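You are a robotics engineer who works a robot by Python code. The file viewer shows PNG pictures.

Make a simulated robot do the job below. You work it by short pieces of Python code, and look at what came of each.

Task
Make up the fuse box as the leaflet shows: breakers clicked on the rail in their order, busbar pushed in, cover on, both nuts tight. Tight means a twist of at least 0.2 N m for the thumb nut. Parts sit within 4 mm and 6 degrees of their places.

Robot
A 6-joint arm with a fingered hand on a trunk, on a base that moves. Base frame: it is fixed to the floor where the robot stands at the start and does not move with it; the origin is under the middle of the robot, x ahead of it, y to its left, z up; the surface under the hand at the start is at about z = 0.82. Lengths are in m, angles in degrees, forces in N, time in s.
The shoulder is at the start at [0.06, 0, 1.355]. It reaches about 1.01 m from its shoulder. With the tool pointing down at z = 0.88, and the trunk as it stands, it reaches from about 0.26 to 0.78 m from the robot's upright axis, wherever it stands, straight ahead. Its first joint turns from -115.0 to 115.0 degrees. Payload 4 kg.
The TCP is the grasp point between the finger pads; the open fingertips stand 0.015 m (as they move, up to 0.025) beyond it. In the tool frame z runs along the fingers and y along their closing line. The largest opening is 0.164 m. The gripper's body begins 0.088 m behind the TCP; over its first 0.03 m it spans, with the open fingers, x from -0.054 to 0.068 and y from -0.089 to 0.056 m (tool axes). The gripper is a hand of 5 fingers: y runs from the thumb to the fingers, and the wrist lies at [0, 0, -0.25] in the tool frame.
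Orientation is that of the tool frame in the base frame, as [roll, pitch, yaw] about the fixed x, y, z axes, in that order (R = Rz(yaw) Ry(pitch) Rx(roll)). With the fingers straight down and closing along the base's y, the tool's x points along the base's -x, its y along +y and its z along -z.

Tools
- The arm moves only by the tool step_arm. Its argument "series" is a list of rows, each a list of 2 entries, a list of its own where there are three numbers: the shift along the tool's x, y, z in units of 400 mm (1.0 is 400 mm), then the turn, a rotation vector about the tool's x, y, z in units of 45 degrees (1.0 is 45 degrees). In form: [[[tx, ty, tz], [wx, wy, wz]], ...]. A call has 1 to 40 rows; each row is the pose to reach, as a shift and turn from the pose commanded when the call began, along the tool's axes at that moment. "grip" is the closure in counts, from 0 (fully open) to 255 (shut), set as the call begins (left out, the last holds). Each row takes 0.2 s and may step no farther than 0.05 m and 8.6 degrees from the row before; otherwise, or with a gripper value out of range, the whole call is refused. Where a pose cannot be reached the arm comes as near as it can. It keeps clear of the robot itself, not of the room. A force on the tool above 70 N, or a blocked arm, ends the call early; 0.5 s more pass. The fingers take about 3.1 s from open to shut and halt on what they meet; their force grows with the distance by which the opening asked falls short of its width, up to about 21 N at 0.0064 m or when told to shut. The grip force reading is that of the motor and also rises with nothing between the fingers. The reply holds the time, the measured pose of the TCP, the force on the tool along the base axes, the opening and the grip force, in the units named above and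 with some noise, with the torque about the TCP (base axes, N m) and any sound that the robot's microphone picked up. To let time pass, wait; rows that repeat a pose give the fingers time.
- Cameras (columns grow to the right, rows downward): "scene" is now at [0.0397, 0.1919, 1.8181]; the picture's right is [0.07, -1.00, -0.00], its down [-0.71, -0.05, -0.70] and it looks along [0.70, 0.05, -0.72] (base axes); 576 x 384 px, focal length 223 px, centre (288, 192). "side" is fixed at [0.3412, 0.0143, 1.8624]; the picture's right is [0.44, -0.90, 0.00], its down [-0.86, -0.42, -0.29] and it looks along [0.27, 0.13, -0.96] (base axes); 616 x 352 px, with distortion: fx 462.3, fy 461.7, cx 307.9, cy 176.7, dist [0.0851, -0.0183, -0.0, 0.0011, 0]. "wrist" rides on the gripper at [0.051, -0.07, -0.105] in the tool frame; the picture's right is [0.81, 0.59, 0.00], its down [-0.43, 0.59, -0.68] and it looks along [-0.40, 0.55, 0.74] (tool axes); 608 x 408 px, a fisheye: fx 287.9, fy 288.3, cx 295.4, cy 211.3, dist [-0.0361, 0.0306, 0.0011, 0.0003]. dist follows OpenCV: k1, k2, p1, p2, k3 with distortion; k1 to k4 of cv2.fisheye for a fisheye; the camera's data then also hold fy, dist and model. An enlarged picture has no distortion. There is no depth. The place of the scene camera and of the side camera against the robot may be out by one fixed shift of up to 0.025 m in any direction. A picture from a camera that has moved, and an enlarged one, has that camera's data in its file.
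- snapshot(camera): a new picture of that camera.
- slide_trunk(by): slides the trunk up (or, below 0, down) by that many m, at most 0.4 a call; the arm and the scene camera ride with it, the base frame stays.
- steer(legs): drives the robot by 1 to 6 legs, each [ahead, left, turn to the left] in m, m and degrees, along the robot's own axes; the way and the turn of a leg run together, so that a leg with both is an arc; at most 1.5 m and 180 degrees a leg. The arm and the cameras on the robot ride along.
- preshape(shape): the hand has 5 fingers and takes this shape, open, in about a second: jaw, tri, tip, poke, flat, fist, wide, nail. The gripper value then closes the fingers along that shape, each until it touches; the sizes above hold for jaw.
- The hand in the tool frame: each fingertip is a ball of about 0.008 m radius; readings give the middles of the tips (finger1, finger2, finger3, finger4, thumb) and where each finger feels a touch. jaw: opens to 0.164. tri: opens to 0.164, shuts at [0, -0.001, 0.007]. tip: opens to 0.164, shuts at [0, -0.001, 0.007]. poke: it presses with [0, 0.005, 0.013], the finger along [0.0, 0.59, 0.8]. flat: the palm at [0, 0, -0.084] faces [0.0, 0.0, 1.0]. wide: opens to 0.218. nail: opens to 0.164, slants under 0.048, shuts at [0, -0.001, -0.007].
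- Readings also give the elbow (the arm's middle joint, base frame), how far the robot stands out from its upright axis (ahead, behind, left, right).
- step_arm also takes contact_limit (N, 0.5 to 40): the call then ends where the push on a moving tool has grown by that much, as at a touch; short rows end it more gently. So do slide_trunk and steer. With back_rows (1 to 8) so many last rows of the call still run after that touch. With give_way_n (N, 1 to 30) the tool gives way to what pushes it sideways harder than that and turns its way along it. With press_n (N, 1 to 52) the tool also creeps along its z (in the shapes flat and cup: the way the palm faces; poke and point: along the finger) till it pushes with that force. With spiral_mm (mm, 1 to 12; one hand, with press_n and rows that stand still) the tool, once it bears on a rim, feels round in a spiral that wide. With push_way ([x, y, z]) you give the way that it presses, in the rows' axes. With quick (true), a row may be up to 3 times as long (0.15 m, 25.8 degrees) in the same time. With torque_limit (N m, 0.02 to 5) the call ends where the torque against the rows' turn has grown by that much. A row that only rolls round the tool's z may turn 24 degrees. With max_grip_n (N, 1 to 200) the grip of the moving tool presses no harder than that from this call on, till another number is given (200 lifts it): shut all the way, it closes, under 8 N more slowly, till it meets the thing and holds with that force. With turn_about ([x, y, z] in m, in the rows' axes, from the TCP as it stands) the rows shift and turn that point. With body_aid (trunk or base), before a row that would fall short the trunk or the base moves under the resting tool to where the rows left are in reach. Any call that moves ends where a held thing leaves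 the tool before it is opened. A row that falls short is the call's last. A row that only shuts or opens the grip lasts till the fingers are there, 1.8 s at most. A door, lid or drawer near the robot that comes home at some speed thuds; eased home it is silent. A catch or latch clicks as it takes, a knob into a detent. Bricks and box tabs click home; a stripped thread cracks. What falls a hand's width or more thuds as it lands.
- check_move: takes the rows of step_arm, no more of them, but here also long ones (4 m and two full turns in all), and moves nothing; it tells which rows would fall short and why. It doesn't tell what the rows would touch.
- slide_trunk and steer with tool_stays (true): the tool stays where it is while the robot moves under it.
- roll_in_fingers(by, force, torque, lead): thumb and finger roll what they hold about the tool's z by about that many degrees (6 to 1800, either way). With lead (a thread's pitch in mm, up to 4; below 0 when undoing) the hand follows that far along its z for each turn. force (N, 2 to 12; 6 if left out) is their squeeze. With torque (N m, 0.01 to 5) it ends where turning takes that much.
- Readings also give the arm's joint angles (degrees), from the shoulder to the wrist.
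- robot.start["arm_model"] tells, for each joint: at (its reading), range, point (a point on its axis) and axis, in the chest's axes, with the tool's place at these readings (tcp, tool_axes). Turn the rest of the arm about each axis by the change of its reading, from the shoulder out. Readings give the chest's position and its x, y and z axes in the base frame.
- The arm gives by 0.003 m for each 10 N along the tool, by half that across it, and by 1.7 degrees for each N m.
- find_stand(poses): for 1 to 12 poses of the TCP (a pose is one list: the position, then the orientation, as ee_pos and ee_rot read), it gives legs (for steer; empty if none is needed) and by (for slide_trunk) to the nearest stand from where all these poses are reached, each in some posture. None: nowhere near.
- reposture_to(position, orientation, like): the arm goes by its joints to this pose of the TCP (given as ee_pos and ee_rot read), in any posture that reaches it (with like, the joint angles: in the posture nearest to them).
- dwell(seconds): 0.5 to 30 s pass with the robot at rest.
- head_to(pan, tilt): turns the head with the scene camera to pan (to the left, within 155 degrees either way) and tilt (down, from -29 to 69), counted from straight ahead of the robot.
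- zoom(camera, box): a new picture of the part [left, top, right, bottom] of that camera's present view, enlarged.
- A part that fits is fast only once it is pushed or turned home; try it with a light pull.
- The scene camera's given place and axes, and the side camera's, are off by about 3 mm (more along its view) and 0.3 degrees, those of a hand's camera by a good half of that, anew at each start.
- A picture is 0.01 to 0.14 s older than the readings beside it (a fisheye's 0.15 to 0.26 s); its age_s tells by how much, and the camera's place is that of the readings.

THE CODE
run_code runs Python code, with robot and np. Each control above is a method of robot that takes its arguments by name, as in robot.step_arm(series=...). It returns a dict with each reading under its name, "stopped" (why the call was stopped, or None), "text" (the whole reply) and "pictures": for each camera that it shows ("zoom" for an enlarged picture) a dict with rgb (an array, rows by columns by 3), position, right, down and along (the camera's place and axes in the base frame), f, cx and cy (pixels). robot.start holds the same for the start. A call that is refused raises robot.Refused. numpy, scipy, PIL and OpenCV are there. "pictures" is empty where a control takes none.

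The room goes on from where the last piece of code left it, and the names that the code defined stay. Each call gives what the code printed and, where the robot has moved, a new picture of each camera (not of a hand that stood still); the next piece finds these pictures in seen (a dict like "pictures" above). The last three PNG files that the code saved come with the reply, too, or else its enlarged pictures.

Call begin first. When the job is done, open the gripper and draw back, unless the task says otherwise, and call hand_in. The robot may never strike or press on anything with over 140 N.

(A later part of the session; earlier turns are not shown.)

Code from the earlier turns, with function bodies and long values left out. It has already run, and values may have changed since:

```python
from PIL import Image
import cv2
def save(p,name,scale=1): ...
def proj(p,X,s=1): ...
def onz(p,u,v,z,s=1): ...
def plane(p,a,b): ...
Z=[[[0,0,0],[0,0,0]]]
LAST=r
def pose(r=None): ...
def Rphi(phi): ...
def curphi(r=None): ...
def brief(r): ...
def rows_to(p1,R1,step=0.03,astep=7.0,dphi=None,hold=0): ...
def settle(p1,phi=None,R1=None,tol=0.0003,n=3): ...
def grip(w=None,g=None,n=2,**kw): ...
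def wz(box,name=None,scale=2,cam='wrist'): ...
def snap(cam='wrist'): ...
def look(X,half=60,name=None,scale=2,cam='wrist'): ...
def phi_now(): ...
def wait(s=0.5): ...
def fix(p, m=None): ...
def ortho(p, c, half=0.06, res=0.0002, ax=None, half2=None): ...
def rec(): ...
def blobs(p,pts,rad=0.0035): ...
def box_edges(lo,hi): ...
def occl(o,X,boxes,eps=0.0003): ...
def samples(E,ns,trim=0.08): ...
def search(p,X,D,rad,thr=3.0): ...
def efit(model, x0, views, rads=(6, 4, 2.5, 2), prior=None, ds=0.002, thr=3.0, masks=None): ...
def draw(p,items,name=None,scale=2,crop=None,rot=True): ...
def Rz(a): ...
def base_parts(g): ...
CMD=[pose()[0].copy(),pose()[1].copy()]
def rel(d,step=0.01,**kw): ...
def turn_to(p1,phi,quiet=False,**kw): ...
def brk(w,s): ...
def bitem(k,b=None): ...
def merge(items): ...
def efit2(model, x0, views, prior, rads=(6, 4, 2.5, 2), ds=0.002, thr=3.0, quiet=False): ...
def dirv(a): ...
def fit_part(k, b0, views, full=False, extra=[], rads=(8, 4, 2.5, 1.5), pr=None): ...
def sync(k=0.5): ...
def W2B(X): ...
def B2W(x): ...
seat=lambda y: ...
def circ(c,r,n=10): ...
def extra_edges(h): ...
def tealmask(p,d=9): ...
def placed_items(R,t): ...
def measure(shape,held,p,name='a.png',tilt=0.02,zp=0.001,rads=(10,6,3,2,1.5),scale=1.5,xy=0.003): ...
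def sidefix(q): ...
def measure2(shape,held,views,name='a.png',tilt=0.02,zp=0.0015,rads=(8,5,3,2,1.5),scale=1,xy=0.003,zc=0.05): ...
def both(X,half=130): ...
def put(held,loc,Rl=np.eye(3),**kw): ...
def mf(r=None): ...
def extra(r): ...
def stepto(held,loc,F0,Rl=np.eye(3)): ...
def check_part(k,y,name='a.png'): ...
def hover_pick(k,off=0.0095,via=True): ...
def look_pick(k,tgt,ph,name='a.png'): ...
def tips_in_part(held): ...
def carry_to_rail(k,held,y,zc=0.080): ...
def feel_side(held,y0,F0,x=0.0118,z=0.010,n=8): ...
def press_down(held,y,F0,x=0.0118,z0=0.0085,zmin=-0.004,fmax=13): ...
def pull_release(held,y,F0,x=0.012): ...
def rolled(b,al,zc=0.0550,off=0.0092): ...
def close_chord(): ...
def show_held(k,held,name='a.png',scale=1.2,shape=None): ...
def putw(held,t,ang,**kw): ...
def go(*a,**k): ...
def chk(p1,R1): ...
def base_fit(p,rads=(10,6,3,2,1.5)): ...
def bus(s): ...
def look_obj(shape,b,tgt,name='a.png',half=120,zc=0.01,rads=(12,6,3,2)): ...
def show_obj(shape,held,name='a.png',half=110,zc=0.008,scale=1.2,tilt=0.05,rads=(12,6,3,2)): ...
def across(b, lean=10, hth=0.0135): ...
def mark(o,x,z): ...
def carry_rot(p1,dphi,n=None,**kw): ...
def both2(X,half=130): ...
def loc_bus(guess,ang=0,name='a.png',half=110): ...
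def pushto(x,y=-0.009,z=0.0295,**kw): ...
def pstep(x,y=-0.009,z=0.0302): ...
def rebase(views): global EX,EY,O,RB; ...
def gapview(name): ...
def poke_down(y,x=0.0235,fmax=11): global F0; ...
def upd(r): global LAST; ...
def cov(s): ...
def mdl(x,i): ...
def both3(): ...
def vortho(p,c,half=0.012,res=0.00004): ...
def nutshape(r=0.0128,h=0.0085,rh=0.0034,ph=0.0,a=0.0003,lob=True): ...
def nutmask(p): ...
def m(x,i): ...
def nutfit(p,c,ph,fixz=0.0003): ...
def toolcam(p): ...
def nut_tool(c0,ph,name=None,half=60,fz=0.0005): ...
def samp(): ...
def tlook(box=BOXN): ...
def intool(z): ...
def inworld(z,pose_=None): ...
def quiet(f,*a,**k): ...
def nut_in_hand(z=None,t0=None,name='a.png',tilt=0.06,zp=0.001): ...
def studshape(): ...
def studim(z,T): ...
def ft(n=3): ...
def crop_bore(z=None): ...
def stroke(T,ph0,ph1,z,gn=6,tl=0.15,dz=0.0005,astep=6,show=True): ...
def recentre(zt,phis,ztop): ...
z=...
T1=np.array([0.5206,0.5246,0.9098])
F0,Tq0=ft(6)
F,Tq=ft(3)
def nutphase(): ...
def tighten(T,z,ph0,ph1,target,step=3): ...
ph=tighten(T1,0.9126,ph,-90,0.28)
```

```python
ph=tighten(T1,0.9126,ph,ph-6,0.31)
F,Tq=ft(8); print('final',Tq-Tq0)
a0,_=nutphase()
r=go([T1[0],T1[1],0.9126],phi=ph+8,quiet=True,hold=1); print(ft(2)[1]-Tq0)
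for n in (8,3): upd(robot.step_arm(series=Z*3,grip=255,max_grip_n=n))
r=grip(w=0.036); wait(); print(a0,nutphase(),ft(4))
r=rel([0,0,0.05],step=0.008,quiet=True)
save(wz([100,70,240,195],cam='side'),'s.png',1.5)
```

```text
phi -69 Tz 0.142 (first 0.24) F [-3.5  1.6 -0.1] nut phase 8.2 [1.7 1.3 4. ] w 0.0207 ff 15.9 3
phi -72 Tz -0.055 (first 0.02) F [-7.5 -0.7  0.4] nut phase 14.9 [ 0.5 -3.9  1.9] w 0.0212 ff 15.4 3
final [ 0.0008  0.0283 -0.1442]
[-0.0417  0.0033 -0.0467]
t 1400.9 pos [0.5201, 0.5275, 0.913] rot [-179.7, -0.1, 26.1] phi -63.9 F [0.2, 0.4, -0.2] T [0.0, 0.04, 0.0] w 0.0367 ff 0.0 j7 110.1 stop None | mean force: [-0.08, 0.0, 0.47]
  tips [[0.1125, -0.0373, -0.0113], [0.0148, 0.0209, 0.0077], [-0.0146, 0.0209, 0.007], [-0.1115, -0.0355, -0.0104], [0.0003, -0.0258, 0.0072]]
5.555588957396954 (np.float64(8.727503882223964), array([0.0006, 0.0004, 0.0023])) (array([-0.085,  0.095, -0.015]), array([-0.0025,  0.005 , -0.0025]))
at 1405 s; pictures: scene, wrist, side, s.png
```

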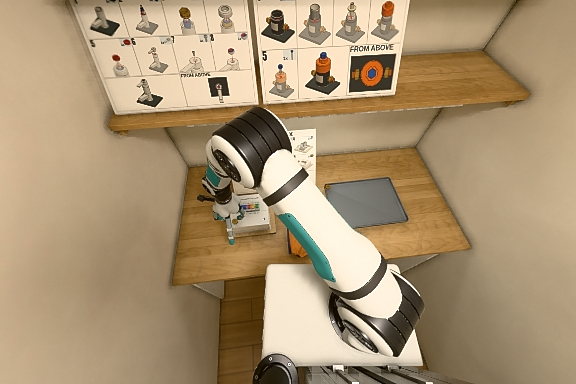

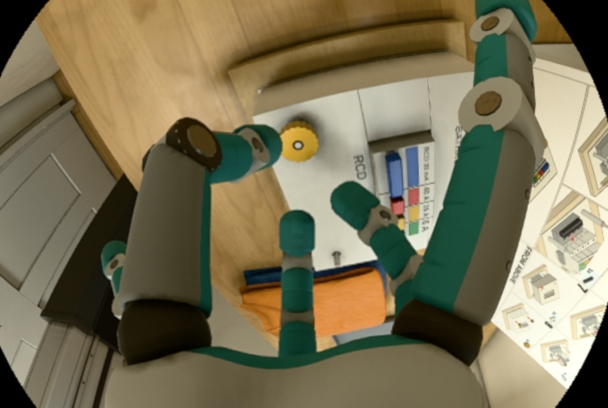

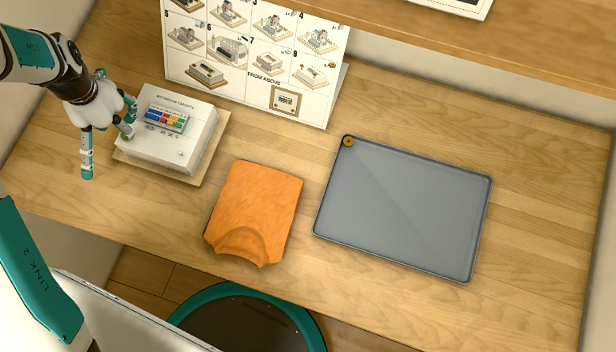

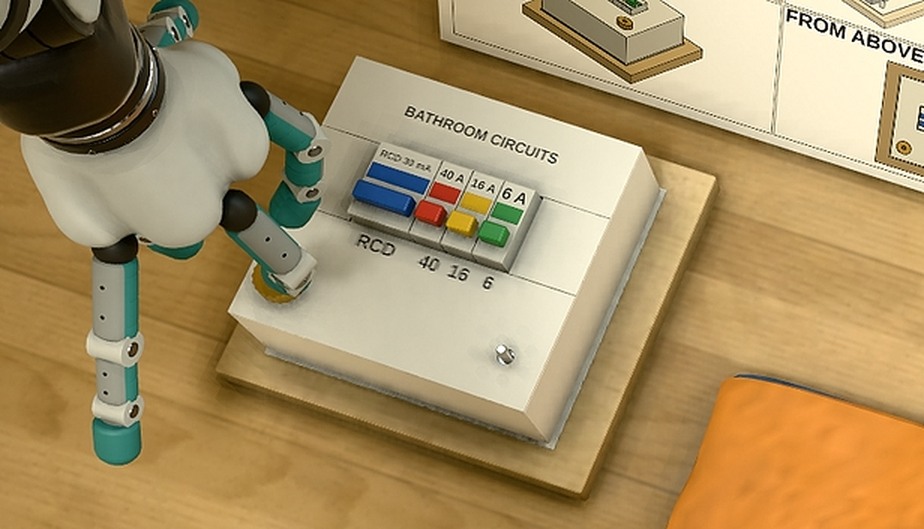

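```python
r=go([T1[0],T1[1],0.93],phi=6,quiet=True)
r=go([T1[0],T1[1],0.9150],step=0.005,quiet=True)
X=recentre(0.9145,(6,-46,-98,-46,6),0.9098)
T1=np.array([X[0]-0.0002,X[1]+0.0002,X[2]])
r=go([T1[0],T1[1],X[2]+0.0030],hold=2,quiet=True); zt=CMD[0][2]
F0,Tq0=ft(6); print('zero',F0,Tq0,nutphase())
r=grip(g=255,n=8,max_grip_n=16)
ph=tighten(T1,zt,6,-45,0.24)
```

```text
6 [0.14 0.23 4.86] [0.5208 0.5248 0.9096]
   -46 [0.3  0.35 4.46] [0.5211 0.5246 0.91  ]
   -98 [ 1.04 -0.41  4.25] [0.5217 0.5249 0.9103]
   -46 [0.87 0.31 4.2 ] [0.5214 0.525  0.9103]
   6 [0.17 0.26 4.46] [0.5208 0.5248 0.91  ]
  nut top [0.5212 0.5244 0.9095] [0.32, 0.3, 0.04, 0.3, 0.13]
zero [-0.07   -0.06    0.1083] [-0.005  -0.0067 -0.0017] (np.float64(8.715684605661565), array([ 0.0002, -0.0002,  0.0027]))
t 1426.9 pos [0.5204, 0.5257, 0.9138] rot [-180.0, 0.1, 96.4] phi 6.4 F [0.1, -2.3, -0.5] T [-0.01, 0.01, 0.05] w 0.0221 ff 16.6 j7 40.7 stop None | mean force: [0.41, -0.68, 0.26] | touch: [-, [0.0058, 0.0109, 0.0066], [-0.0085, 0.0101, 0.0064], -, [0.0014, -0.0134, 0.006]]
  tips [[0.0886, -0.0291, 0.005], [0.0107, 0.0146, 0.0054], [-0.011, 0.0146, 0.0065], [-0.0902, -0.0279, 0.0051], [0.0002, -0.0176, 0.0058]]
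phi 3 Tz 0.145 (first 0.12) F [ 0.7 -0.4 -0.1] nut phase 8.4 [0.  0.2 2.9] w 0.0213 ff 16.2 3
phi 0 Tz 0.108 (first 0.11) F [1.1 0.3 0. ] nut phase 8.5 [-0.2  0.   3. ] w 0.0212 ff 15.9 3
phi -3 Tz 0.125 (first 0.12) F [0.6 1.1 0.1] nut phase 8.2 [-0.6 -0.1  3. ] w 0.021 ff 16.6 3
phi -6 Tz 0.045 (first 0.11) F [ 0.9  0.1 -0.3] nut phase 8.7 [-0.8 -0.3  3.3] w 0.0213 ff 16.3 3
phi -9 Tz 0.018 (first 0.02) F [-0.1 -1.7 -0.1] nut phase 8.7 [-0.2 -0.2  3.3] w 0.0214 ff 15.5 3
phi -12 Tz 0.018 (first 0.02) F [-0.2 -3.4 -0.1] nut phase 8.8 [-0.   0.   3.3] w 0.0213 ff 16.0 3
phi -15 Tz 0.058 (first 0.04) F [ 0.  -3.1 -0.2] nut phase 8.4 [-0.1  0.1  3.3] w 0.0214 ff 16.1 3
phi -18 Tz 0.102 (first 0.14) F [-0.4 -1.  -0.3] nut phase 8.1 [-0.9  1.3  5. ] w 0.0223 ff 15.5 3
phi -21 Tz 0.152 (first 0.14) F [-0.2 -0.1 -0.1] nut phase 8.2 [-0.6  1.4  4.9] w 0.0221 ff 16.5 3
phi -24 Tz 0.212 (first 0.17) F [ 1.3 -1.5 -0.5] nut phase 7.6 [-1.3  1.5  5.1] w 0.0218 ff 15.9 3
phi -27 Tz 0.248 (first 0.25) F [ 0.6 -0.7  0.1] nut phase 7.5 [-1.2  1.4  5.1] w 0.0215 ff 16.0 3
at 1451 s; pictures: scene, wrist, side, 1854_zoom.png, 1860_zoom.png, 1866_zoom.png
```

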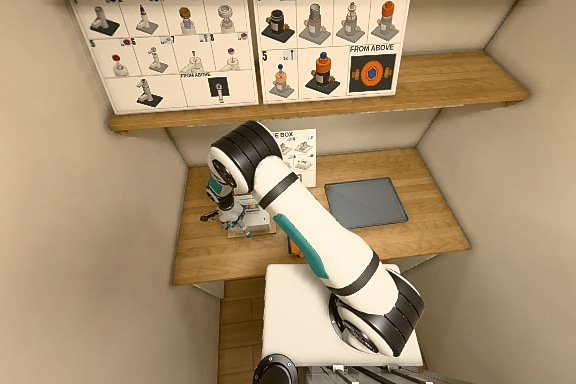

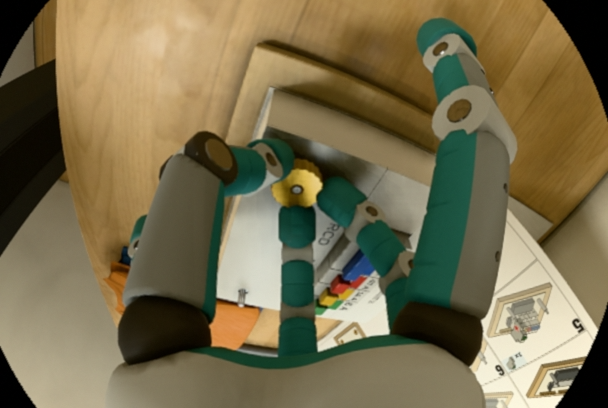

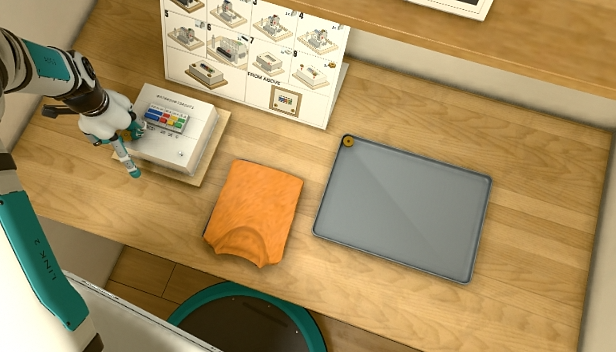

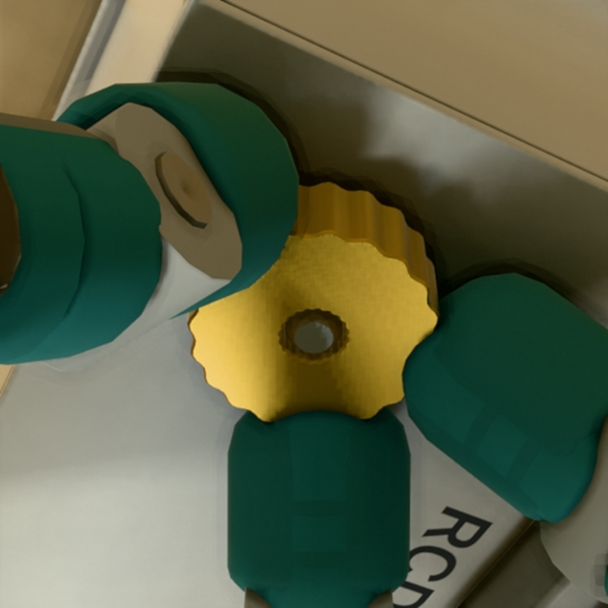

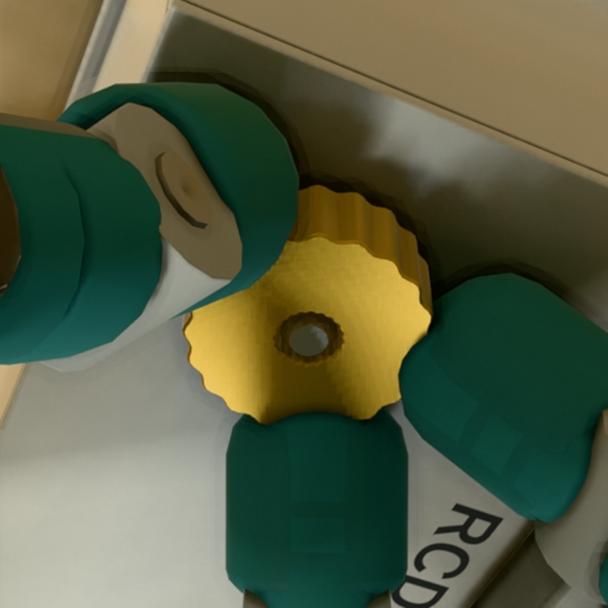

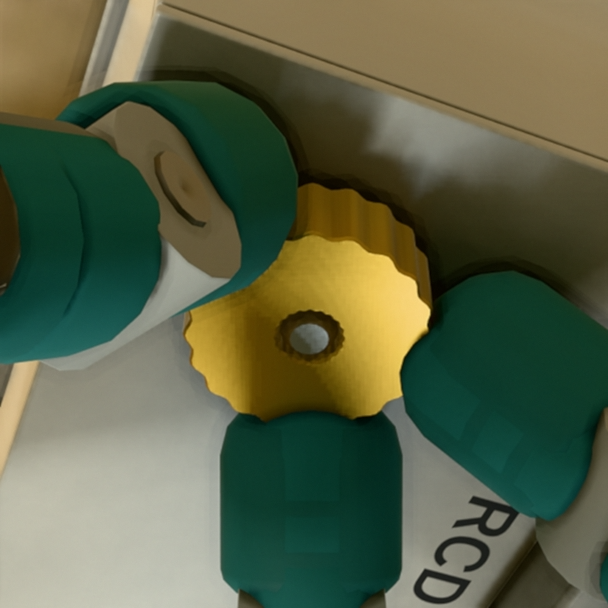

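```python
best=0
for i in range(4):
    ph-=2.5; r=go([T1[0],T1[1],zt],phi=ph,quiet=True,hold=1); F,Tq=ft(4); tz=Tq[2]-Tq0[2]; a,t=nutphase(); print(ph,round(tz,3),(F-F0).round(1),round(a,1)); 
    if tz>=0.30 or tz<best-0.05: break
    best=max(best,tz)
for n in (10,6,3): upd(robot.step_arm(series=Z*3,grip=255,max_grip_n=n)); print(n,ft(1)[1]-Tq0)
r=grip(w=0.036); wait(); print(nutphase(),ft(2))
r=rel([0,0,0.055],step=0.008,quiet=True)
save(wz([100,70,240,195],cam='side'),'s.png',1.5)
pn=wz([328,122,368,162],'n.png',2,cam='side')
```

```text
-29.5 0.274 [ 0.4 -0.8  0.1] 7.2
-32.0 0.324 [ 0.4 -0.6  0.4] 6.8
10 [0.005  0.0267 0.1817]
6 [-0.005  -0.0133 -0.0483]
3 [-0.005   0.0367 -0.0183]
t 1462.8 pos [0.5213, 0.5259, 0.9136] rot [-179.7, 0.0, 58.4] phi -31.6 F [0.1, 0.3, 0.4] T [0.01, 0.0, 0.02] w 0.0365 ff 0.1 j7 77.7 stop None | mean force: [-0.36, -0.51, 0.3]
  tips [[0.1116, -0.0364, -0.0093], [0.0161, 0.0208, 0.0066], [-0.0168, 0.022, 0.0064], [-0.1106, -0.0356, -0.0086], [0.0003, -0.0262, 0.007]]
(np.float64(8.315505077331196), array([ 0.0001, -0.0002,  0.0027])) (array([-0.155, -0.185, -0.11 ]), array([-0.02,  0.  , -0.01]))
at 1466 s; pictures: scene, wrist, side, s.png, n.png
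```

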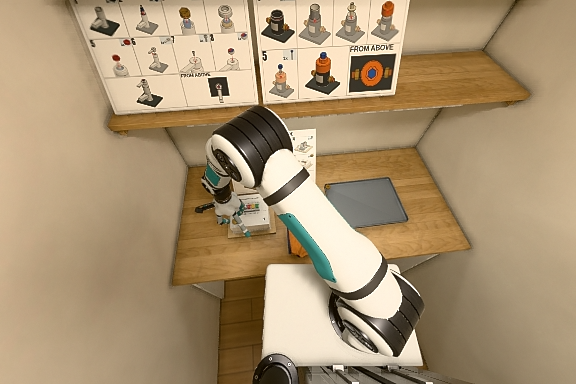

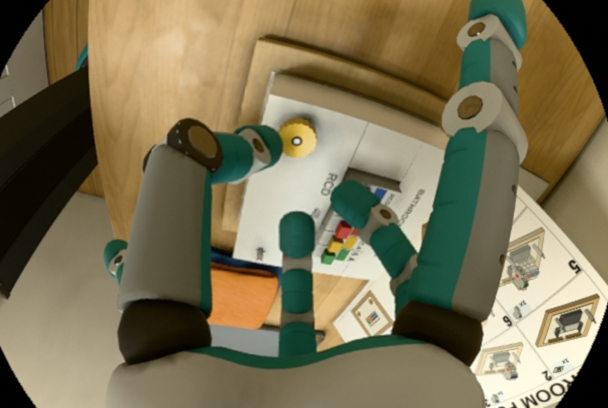

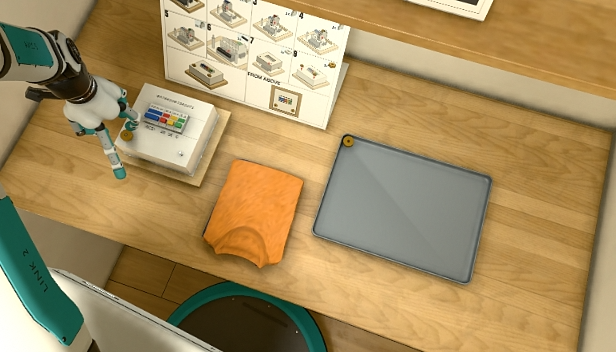

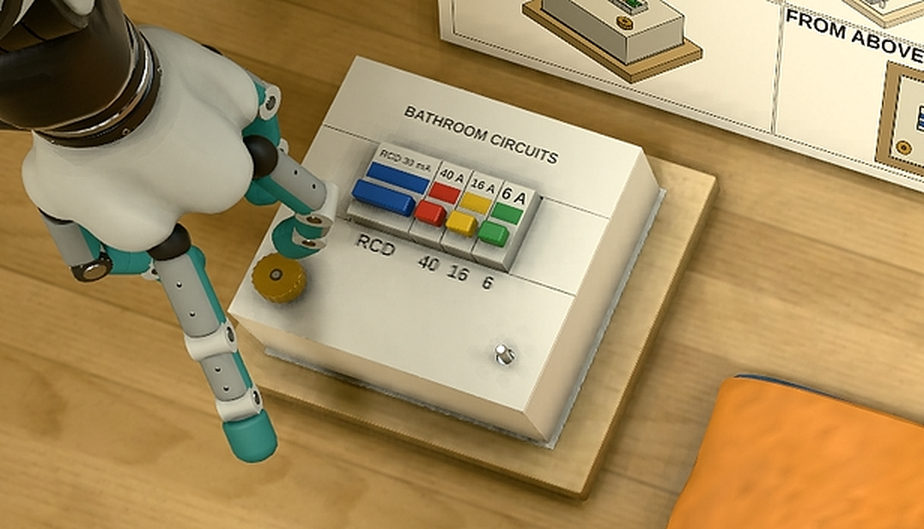

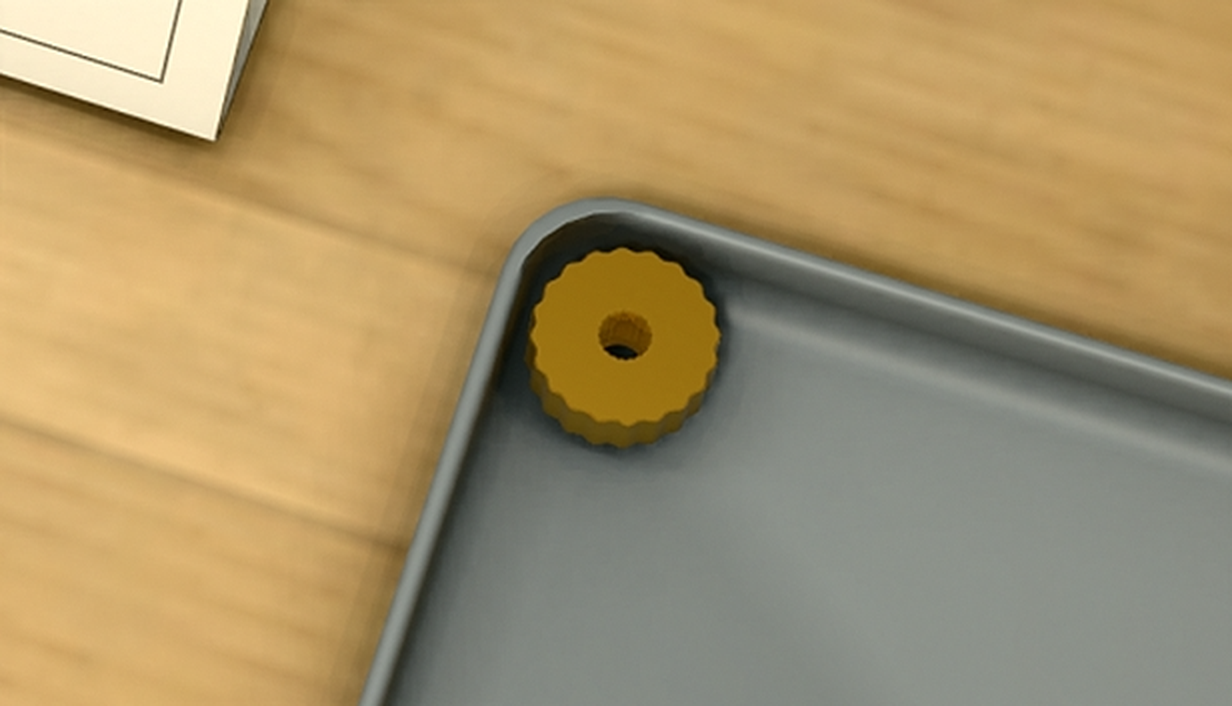

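```python
q=sidefix(pn)
print('leaflet corner',onz(q,215,140,0.82,2),'nut top',onz(q,624,335,0.8385,2),'rim',onz(q,490,350,0.838,2),onz(q,700,222,0.838,2))
s=sidefix(snap('side')); print('leaflet back corner',onz(s,349,63,0.82))
r=go([0.60,0.25,0.975],phi=30,quiet=True,step=0.03)
r=go([0.64,0.05,0.93],phi=90,quiet=True,step=0.03)
r=go([0.70,0.05,0.90],quiet=True,step=0.02); wait(); print(sync(1.0)); brief(LAST)
N1=onz(q,624,335,0.8385,2)
pa=fix(look(N1,60,'a.png',1.5))
save(wz([270,60,420,200],cam='side'),'s.png',1.5)
```

```text
leaflet corner [0.7586 0.1479 0.82  ] nut top [0.7494 0.0831 0.8385] rim [0.7397 0.0986 0.838 ] [0.7691 0.0807 0.838 ]
leaflet back corner [0.9517 0.1718 0.82  ]
[1.2 2.1 0.4]
t 1472.7 pos [0.7023, 0.0517, 0.901] rot [179.8, 0.2, -179.8] phi 90.2 F [0.6, 0.4, -0.1] T [0.03, -0.01, -0.03] w 0.0365 ff 0.0 j7 -98.9 stop None | mean force: [-0.16, 0.67, 0.05]
at 1473 s; pictures: scene, wrist, side, a.png, s.png
```

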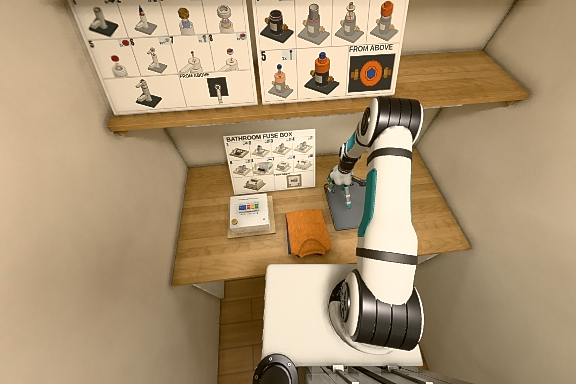

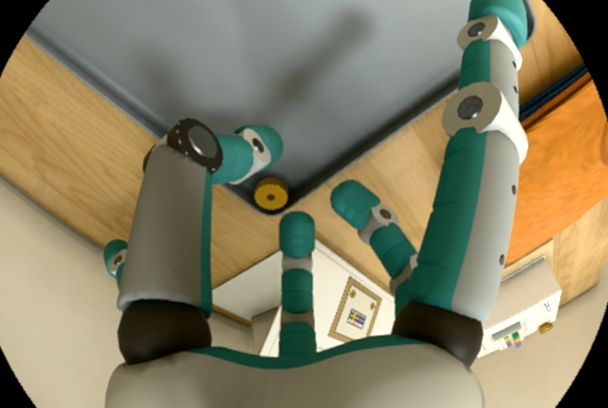

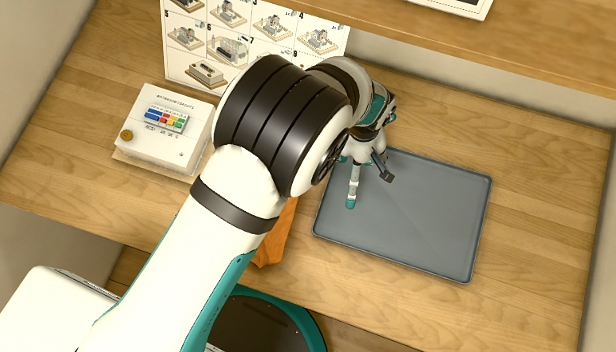

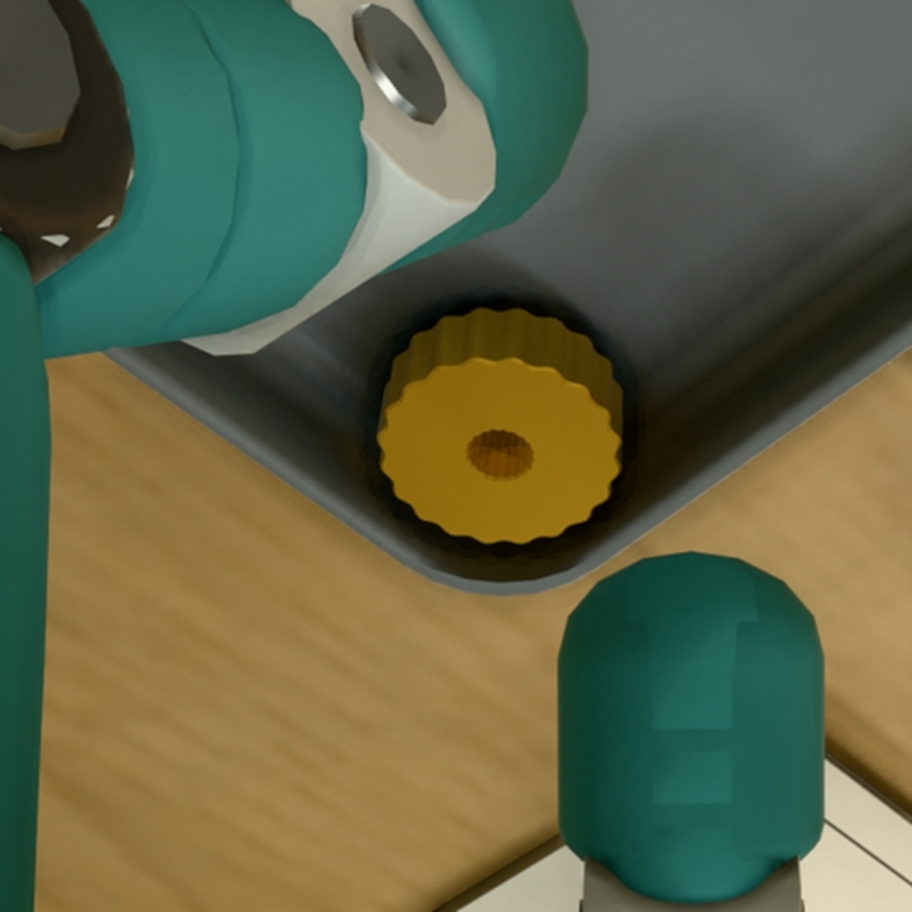

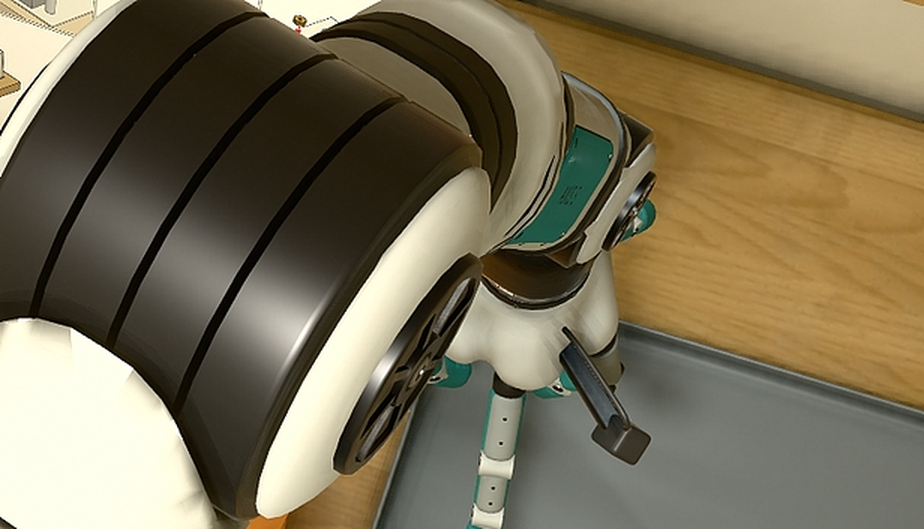

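```python
r=go([0.71,0.06,0.885],phi=120,quiet=True)
r=go([N1[0],N1[1],0.872],quiet=True,step=0.01,hold=1); wait(); brief(LAST)
za=tlook([236,100,356,220])
r=go(None,phi=145,quiet=True,hold=1); wait(); zb=tlook([236,100,356,220])
r=go(None,phi=120,quiet=True,hold=1); wait(); zc=tlook([236,100,356,220])
for z in (za,zb,zc):
    R,t=nut_in_hand(z,np.array([0,0,0.0335]),'a.png',0.003,0.0003); print(z['cmd'][0]+z['cmd'][1]@t)
save(zb,'b.png',1.3)
```

```text
t 1476.1 pos [0.7507, 0.0839, 0.8721] rot [180.0, 0.1, -149.9] phi 120.1 F [-0.1, -0.6, -0.6] T [0.01, 0.03, -0.04] w 0.0365 ff 0.0 j7 -124.9 stop None | mean force: [-0.44, 0.13, 0.13]
  efit n 333 inl 283 med 0.24
  nut top in tool mm [-0.33  0.7  33.73] tilt [0.  0.1] phase 4.1
[0.7493 0.0839 0.8383]
  efit n 322 inl 315 med 0.25
  nut top in tool mm [-0.9   0.45 33.67] tilt [0. 0.] phase 11.2
[0.7495 0.0841 0.8383]
  efit n 329 inl 280 med 0.26
  nut top in tool mm [-0.69  0.59 33.71] tilt [0.  0.1] phase 4.3
[0.7497 0.084  0.8383]
at 1480 s; pictures: scene, wrist, side, a.png, b.png
```

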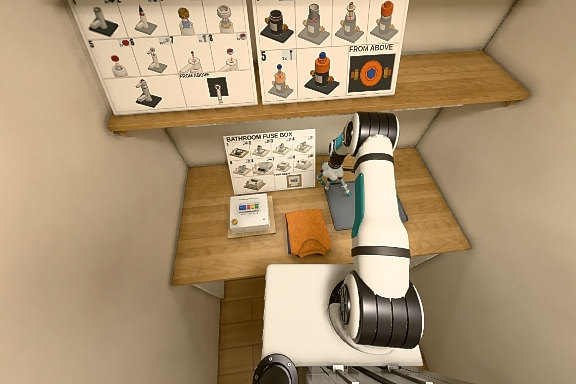

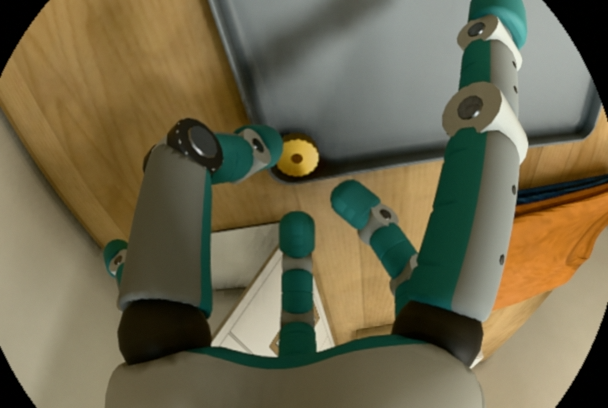

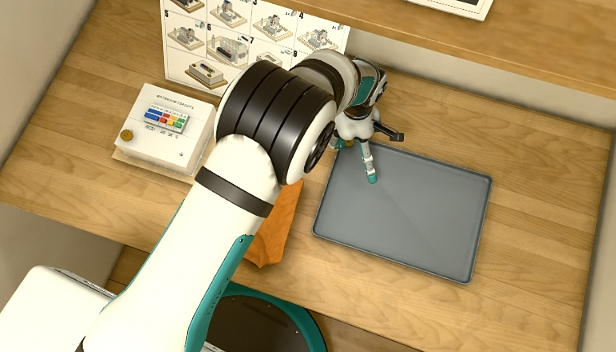

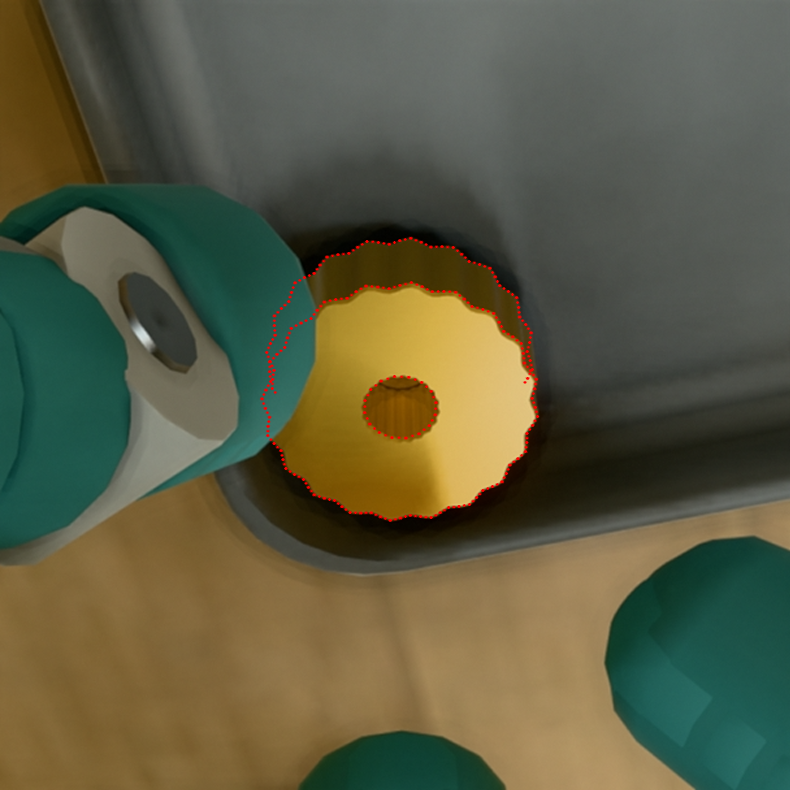

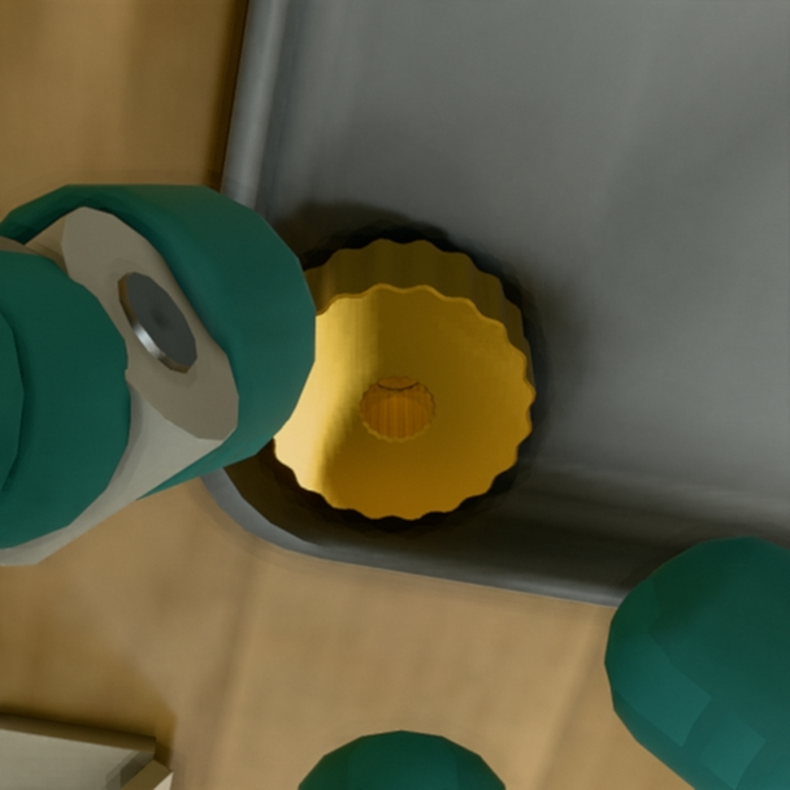

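```python
N1=np.array([0.7495,0.0840,0.8384])
r=grip(w=0.003,n=3,max_grip_n=200)
P=N1[:2]+[-0.0003,-0.0005]
r=go([P[0],P[1],0.858],step=0.005,hold=1,quiet=True); F0=mf(wait(0.8))
for z in np.arange(0.856,0.849,-0.0007):
    r=go([P[0],P[1],z],hold=4,quiet=True); F=mf()-F0; print(round(z,4),r['ee_pos'],F.round(1),r.get('touch'))
    if F[2]>1.5: break
save(tlook(),'a.png',1.3)
```

```text
t 1481.8 pos [0.7502, 0.0838, 0.8721] rot [-179.9, 0.2, -149.5] phi 120.5 F [0.1, 0.6, -0.2] T [0.0, 0.0, 0.0] w 0.0029 ff 0.1 j7 -125.2 stop None | mean force: [-0.05, -0.11, -0.08]
  tips [[0.1116, -0.0364, -0.0093], [0.0072, 0.0085, 0.0069], [-0.0071, 0.008, 0.0068], [-0.1109, -0.0358, -0.0094], [0.0001, -0.0102, 0.0064]]
0.856 [0.7489, 0.0829, 0.8563] [ 0.1 -0.5 -0.3] None
0.8553 [0.7494, 0.084, 0.8541] [-0.5 -0.3  0.2] None
0.8546 [0.7494, 0.084, 0.8541] [-0.1 -0.4 -0. ] None
0.8539 [0.7495, 0.0831, 0.8539] [-0.2 -0.1 -0. ] None
0.8532 [0.7498, 0.0835, 0.8536] [-0.1 -0.1  0.7] None
0.8525 [0.7498, 0.0835, 0.8536] [-0.3 -0.   0.9] None
0.8518 [0.7502, 0.0835, 0.8531] [-0.6  0.4  2.1] [None, [0.0035, 0.0079, 0.0127], None, None, None]
at 1492 s; pictures: scene, wrist, side, a.png
```

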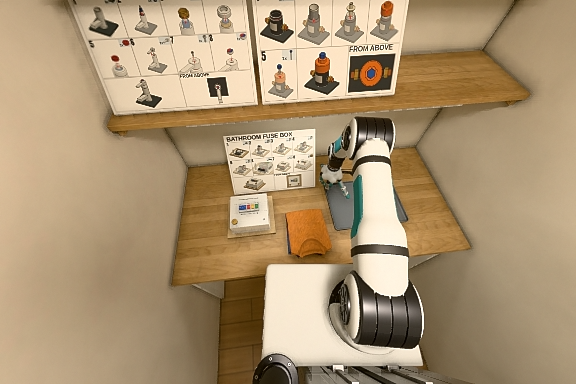

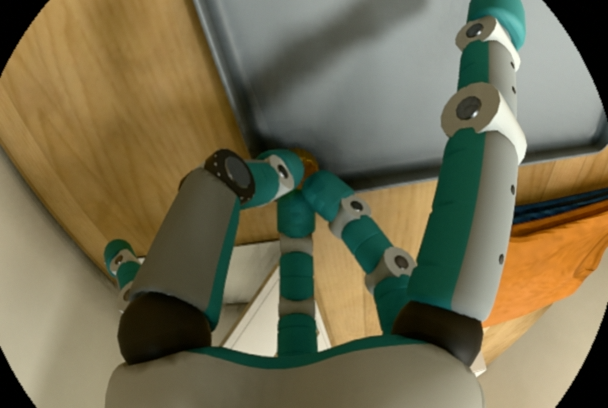

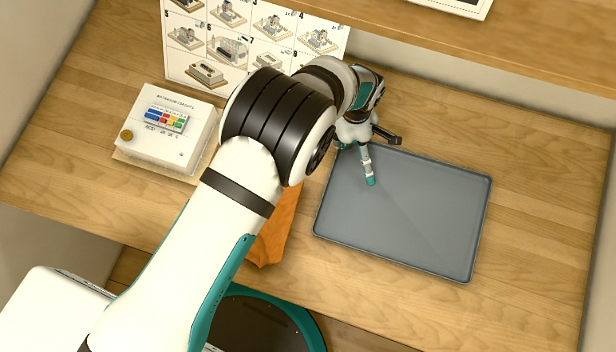

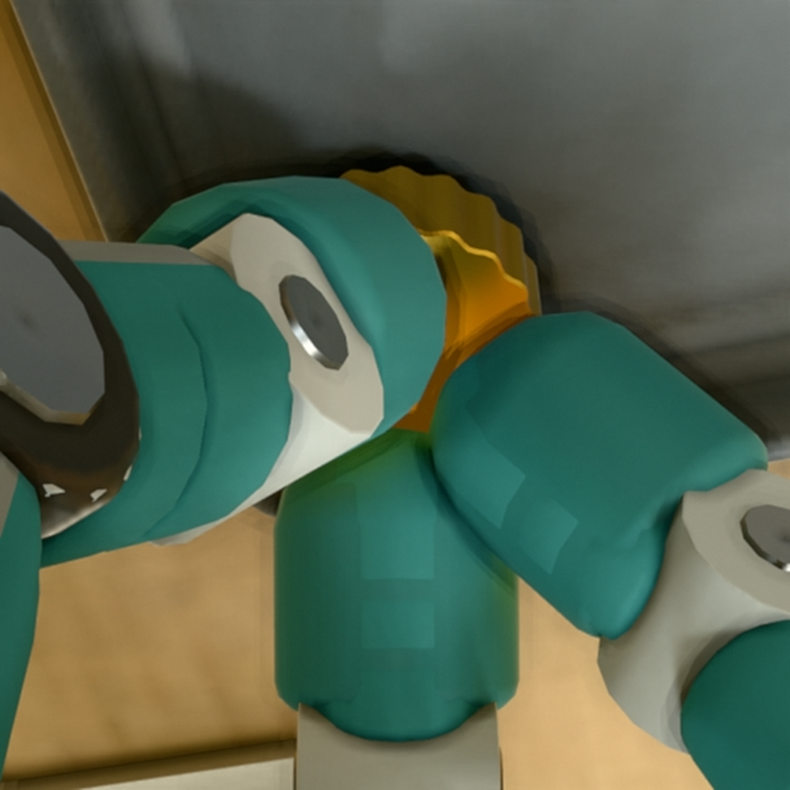

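```python
d=np.array([np.cos(np.radians(-128)),np.sin(np.radians(-128))]); zz=0.8516
ims=[tlook()['rgb']]
for s in (0.003,0.006,0.009,0.012):
    r=go([*(P+d*s),zz],hold=3,quiet=True,step=0.0015); F=mf()-F0; print(s,r['ee_pos'],F.round(1),r.get('touch')); wait(); ims.append(tlook()['rgb'])
    if np.abs(F).max()>5: break
Image.fromarray(np.hstack([im[60:420,120:480] for im in ims])).save('a.png')
```

```text
0.003 [0.7485, 0.0823, 0.8535] [0.2 1.1 3.7] None
0.006 [0.7461, 0.0788, 0.8527] [0.3 0.5 3.1] None
0.009 [0.7451, 0.0755, 0.853] [-0.   0.7  3.4] None
0.012 [0.7426, 0.0749, 0.8519] [0.5 0.6 2.6] None
at 1499 s; pictures: scene, wrist, side, a.png
```

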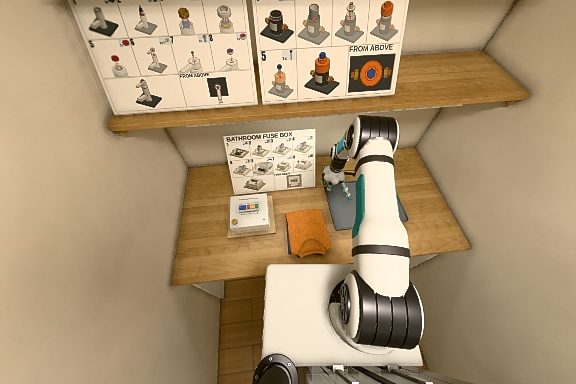

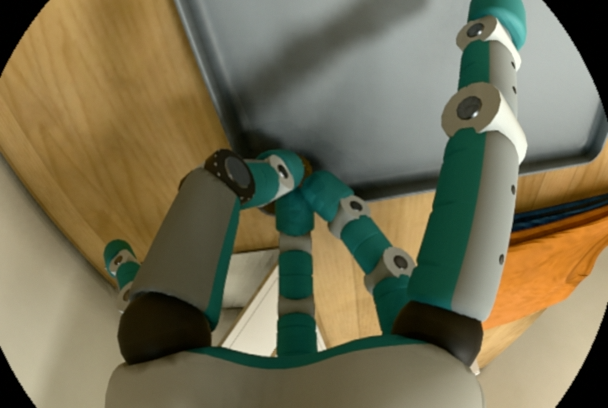

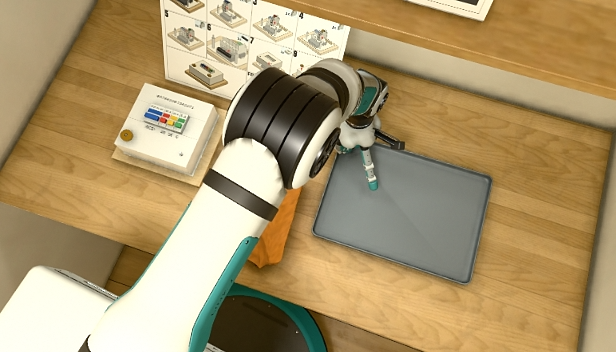

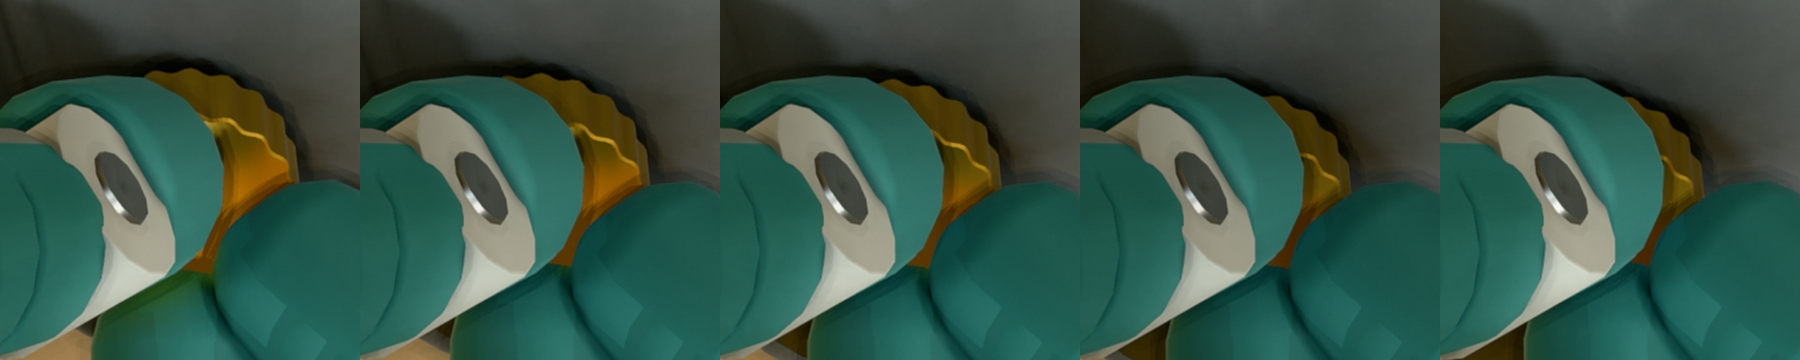

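```python
r=rel([0,0,0.02],step=0.005,quiet=True)
r=grip(w=0.045); wait()
z=tlook([236,100,356,220]); save(z,'a.png',1.3)
```

```text
t 1502.0 pos [0.7425, 0.0737, 0.871] rot [-179.9, 0.2, -149.5] phi 120.5 F [0.3, -0.4, -0.8] T [-0.02, 0.0, -0.01] w 0.0465 ff 0.0 j7 -126.1 stop None | mean force: [-0.11, -0.17, 0.06]
  tips [[0.1116, -0.0364, -0.0093], [0.0176, 0.0248, 0.0057], [-0.0178, 0.0245, 0.0059], [-0.1119, -0.0351, -0.0094], [-0.0004, -0.0314, 0.0061]]
at 1503 s; pictures: scene, wrist, side, a.png
```

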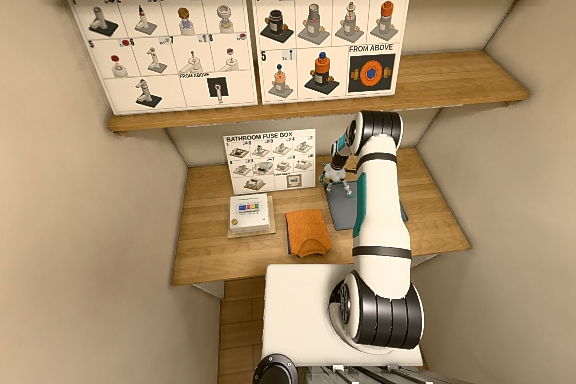

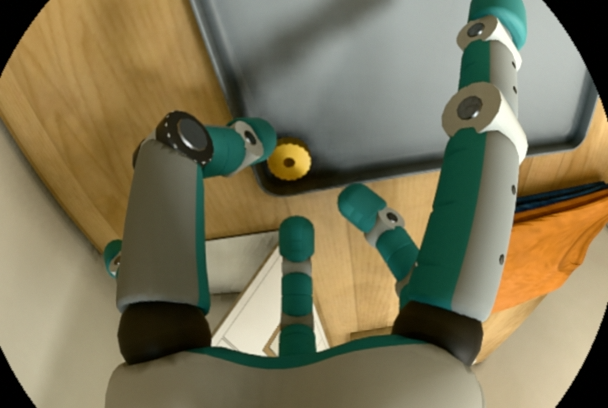

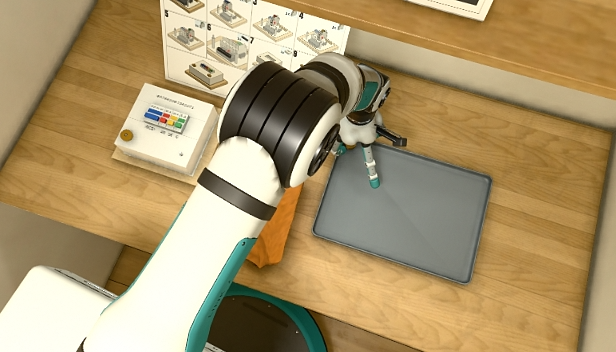

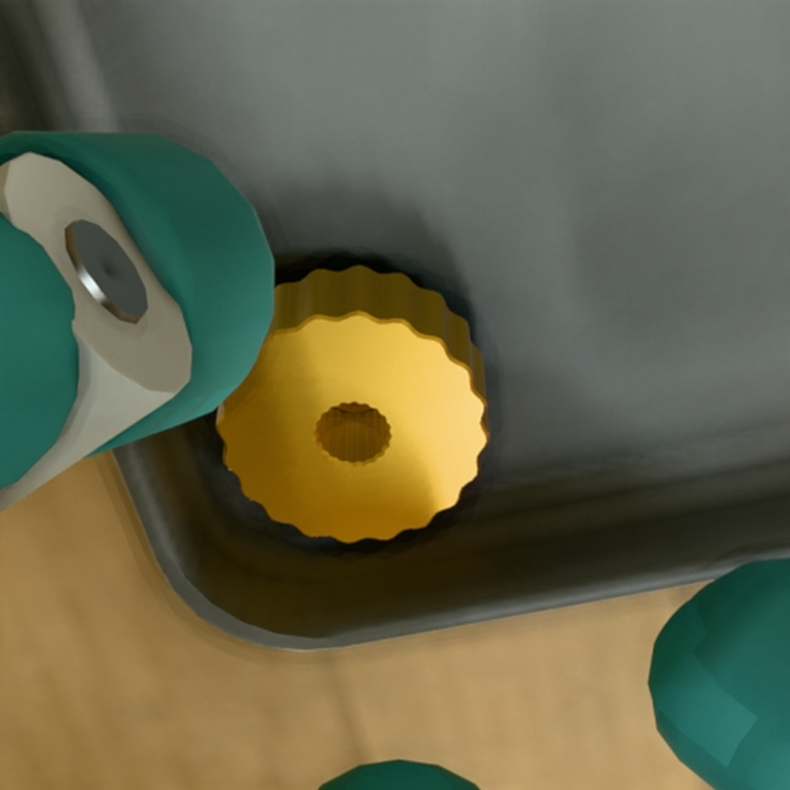

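```python
def findnut(c0,name='a.png',ztop=0.8384):
    wait(); z=tlook([226,90,366,230]); q=inworld(z)
    h=cv2.cvtColor(z['rgb'],cv2.COLOR_RGB2HSV); 
    best=None
    # coarse search: edge strength along the top outline
    g=cv2.GaussianBlur(z['rgb'].astype(np.float32),(0,0),1.5); gm=np.sqrt((cv2.Sobel(g,-1,1,0)**2+cv2.Sobel(g,-1,0,1)**2).sum(2)); gm[tealmask(z,9)]=0; gm=np.minimum(cv2.GaussianBlur(gm,(0,0),2),60)
    a=np.linspace(0,2*np.pi,60,endpoint=False); ring=np.r_[np.c_[0.0127*np.cos(a),0.0127*np.sin(a),0*a],np.c_[0.0035*np.cos(a[::2]),0.0035*np.sin(a[::2]),0*a[::2]]]
    for dx in np.arange(-0.012,0.0121,0.0005):
        for dy in np.arange(-0.012,0.0121,0.0005):
            c=np.array([c0[0]+dx,c0[1]+dy,ztop]); uv=np.clip(proj(q,c+ring).round().astype(int),0,607); s=gm[uv[:,1],uv[:,0]].sum()
            if best is None or s>best[0]: best=(s,c)
    pe,Re=z['cmd']; R,t=nut_in_hand(z,Re.T@(best[1]-pe),name,0.003,0.0002); c=pe+Re@t; print('  nut',c); return c
def slide(c,L,back=0.0015,zz=0.8514):
    grip(w=0.003,n=2); P=c[:2]-d*back
    go([*P,0.858],step=0.005,hold=1,quiet=True); F0=mf(wait(0.5))
    for z in np.arange(0.854,0.849,-0.0007):
        go([*P,z],hold=3,quiet=True); F=mf()-F0
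        if F[2]>2: break
    print('  z',z,F.round(1))
    for s in np.arange(0.005,L+1e-6,0.005):
        r=go([*(P+d*s),z],hold=2,quiet=True,step=0.002); F=mf()-F0; print('  ',s,F.round(1),r.get('touch'))
        if np.abs(F).max()>6: break
    go([*CMD[0][:2],0.872],step=0.005,quiet=True); quiet(grip,w=0.045)
    return findnut(CMD[0][:2]-d*0.004)
c=findnut(CMD[0][:2]-d*0.004); print((c-N1)*1000)
c=slide(c,0.015); print((c-N1)*1000)
```

```text
efit n 347 inl 310 med 0.25
  nut top in tool mm [-5.84  0.05 33.36] tilt [0.  0.1] phase 3.3
  nut [0.7468 0.077  0.8382]
[-2.6529 -6.9908 -0.1649]
t 1505.5 pos [0.7425, 0.0738, 0.871] rot [-179.9, 0.2, -149.5] phi 120.5 F [0.2, -0.2, 0.0] T [-0.01, -0.01, -0.01] w 0.0049 ff 0.0 j7 -126.1 stop None | mean force: [-0.06, 0.04, 0.01]
  tips [[0.1116, -0.0364, -0.0093], [0.0074, 0.0066, 0.006], [-0.0065, 0.0074, 0.0051], [-0.1119, -0.0351, -0.0094], [0.0, -0.009, 0.0057]]
  z 0.8511999999999998 [-1.3  0.7  2.9]
   0.005 [0.1 1.6 3.3] None
   0.01 [0.2 1.2 2.6] None
   0.015 [0.  1.7 4.4] [None, None, None, None, [-0.0042, -0.0106, 0.0152]]
  efit n 337 inl 310 med 0.28
  nut top in tool mm [-4.62 -0.46 33.43] tilt [-0.  0.] phase 2.3
  nut [0.7428 0.0683 0.8386]
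[ -6.7293 -15.718    0.1744]
at 1519 s; pictures: scene, wrist, side, a.png
```

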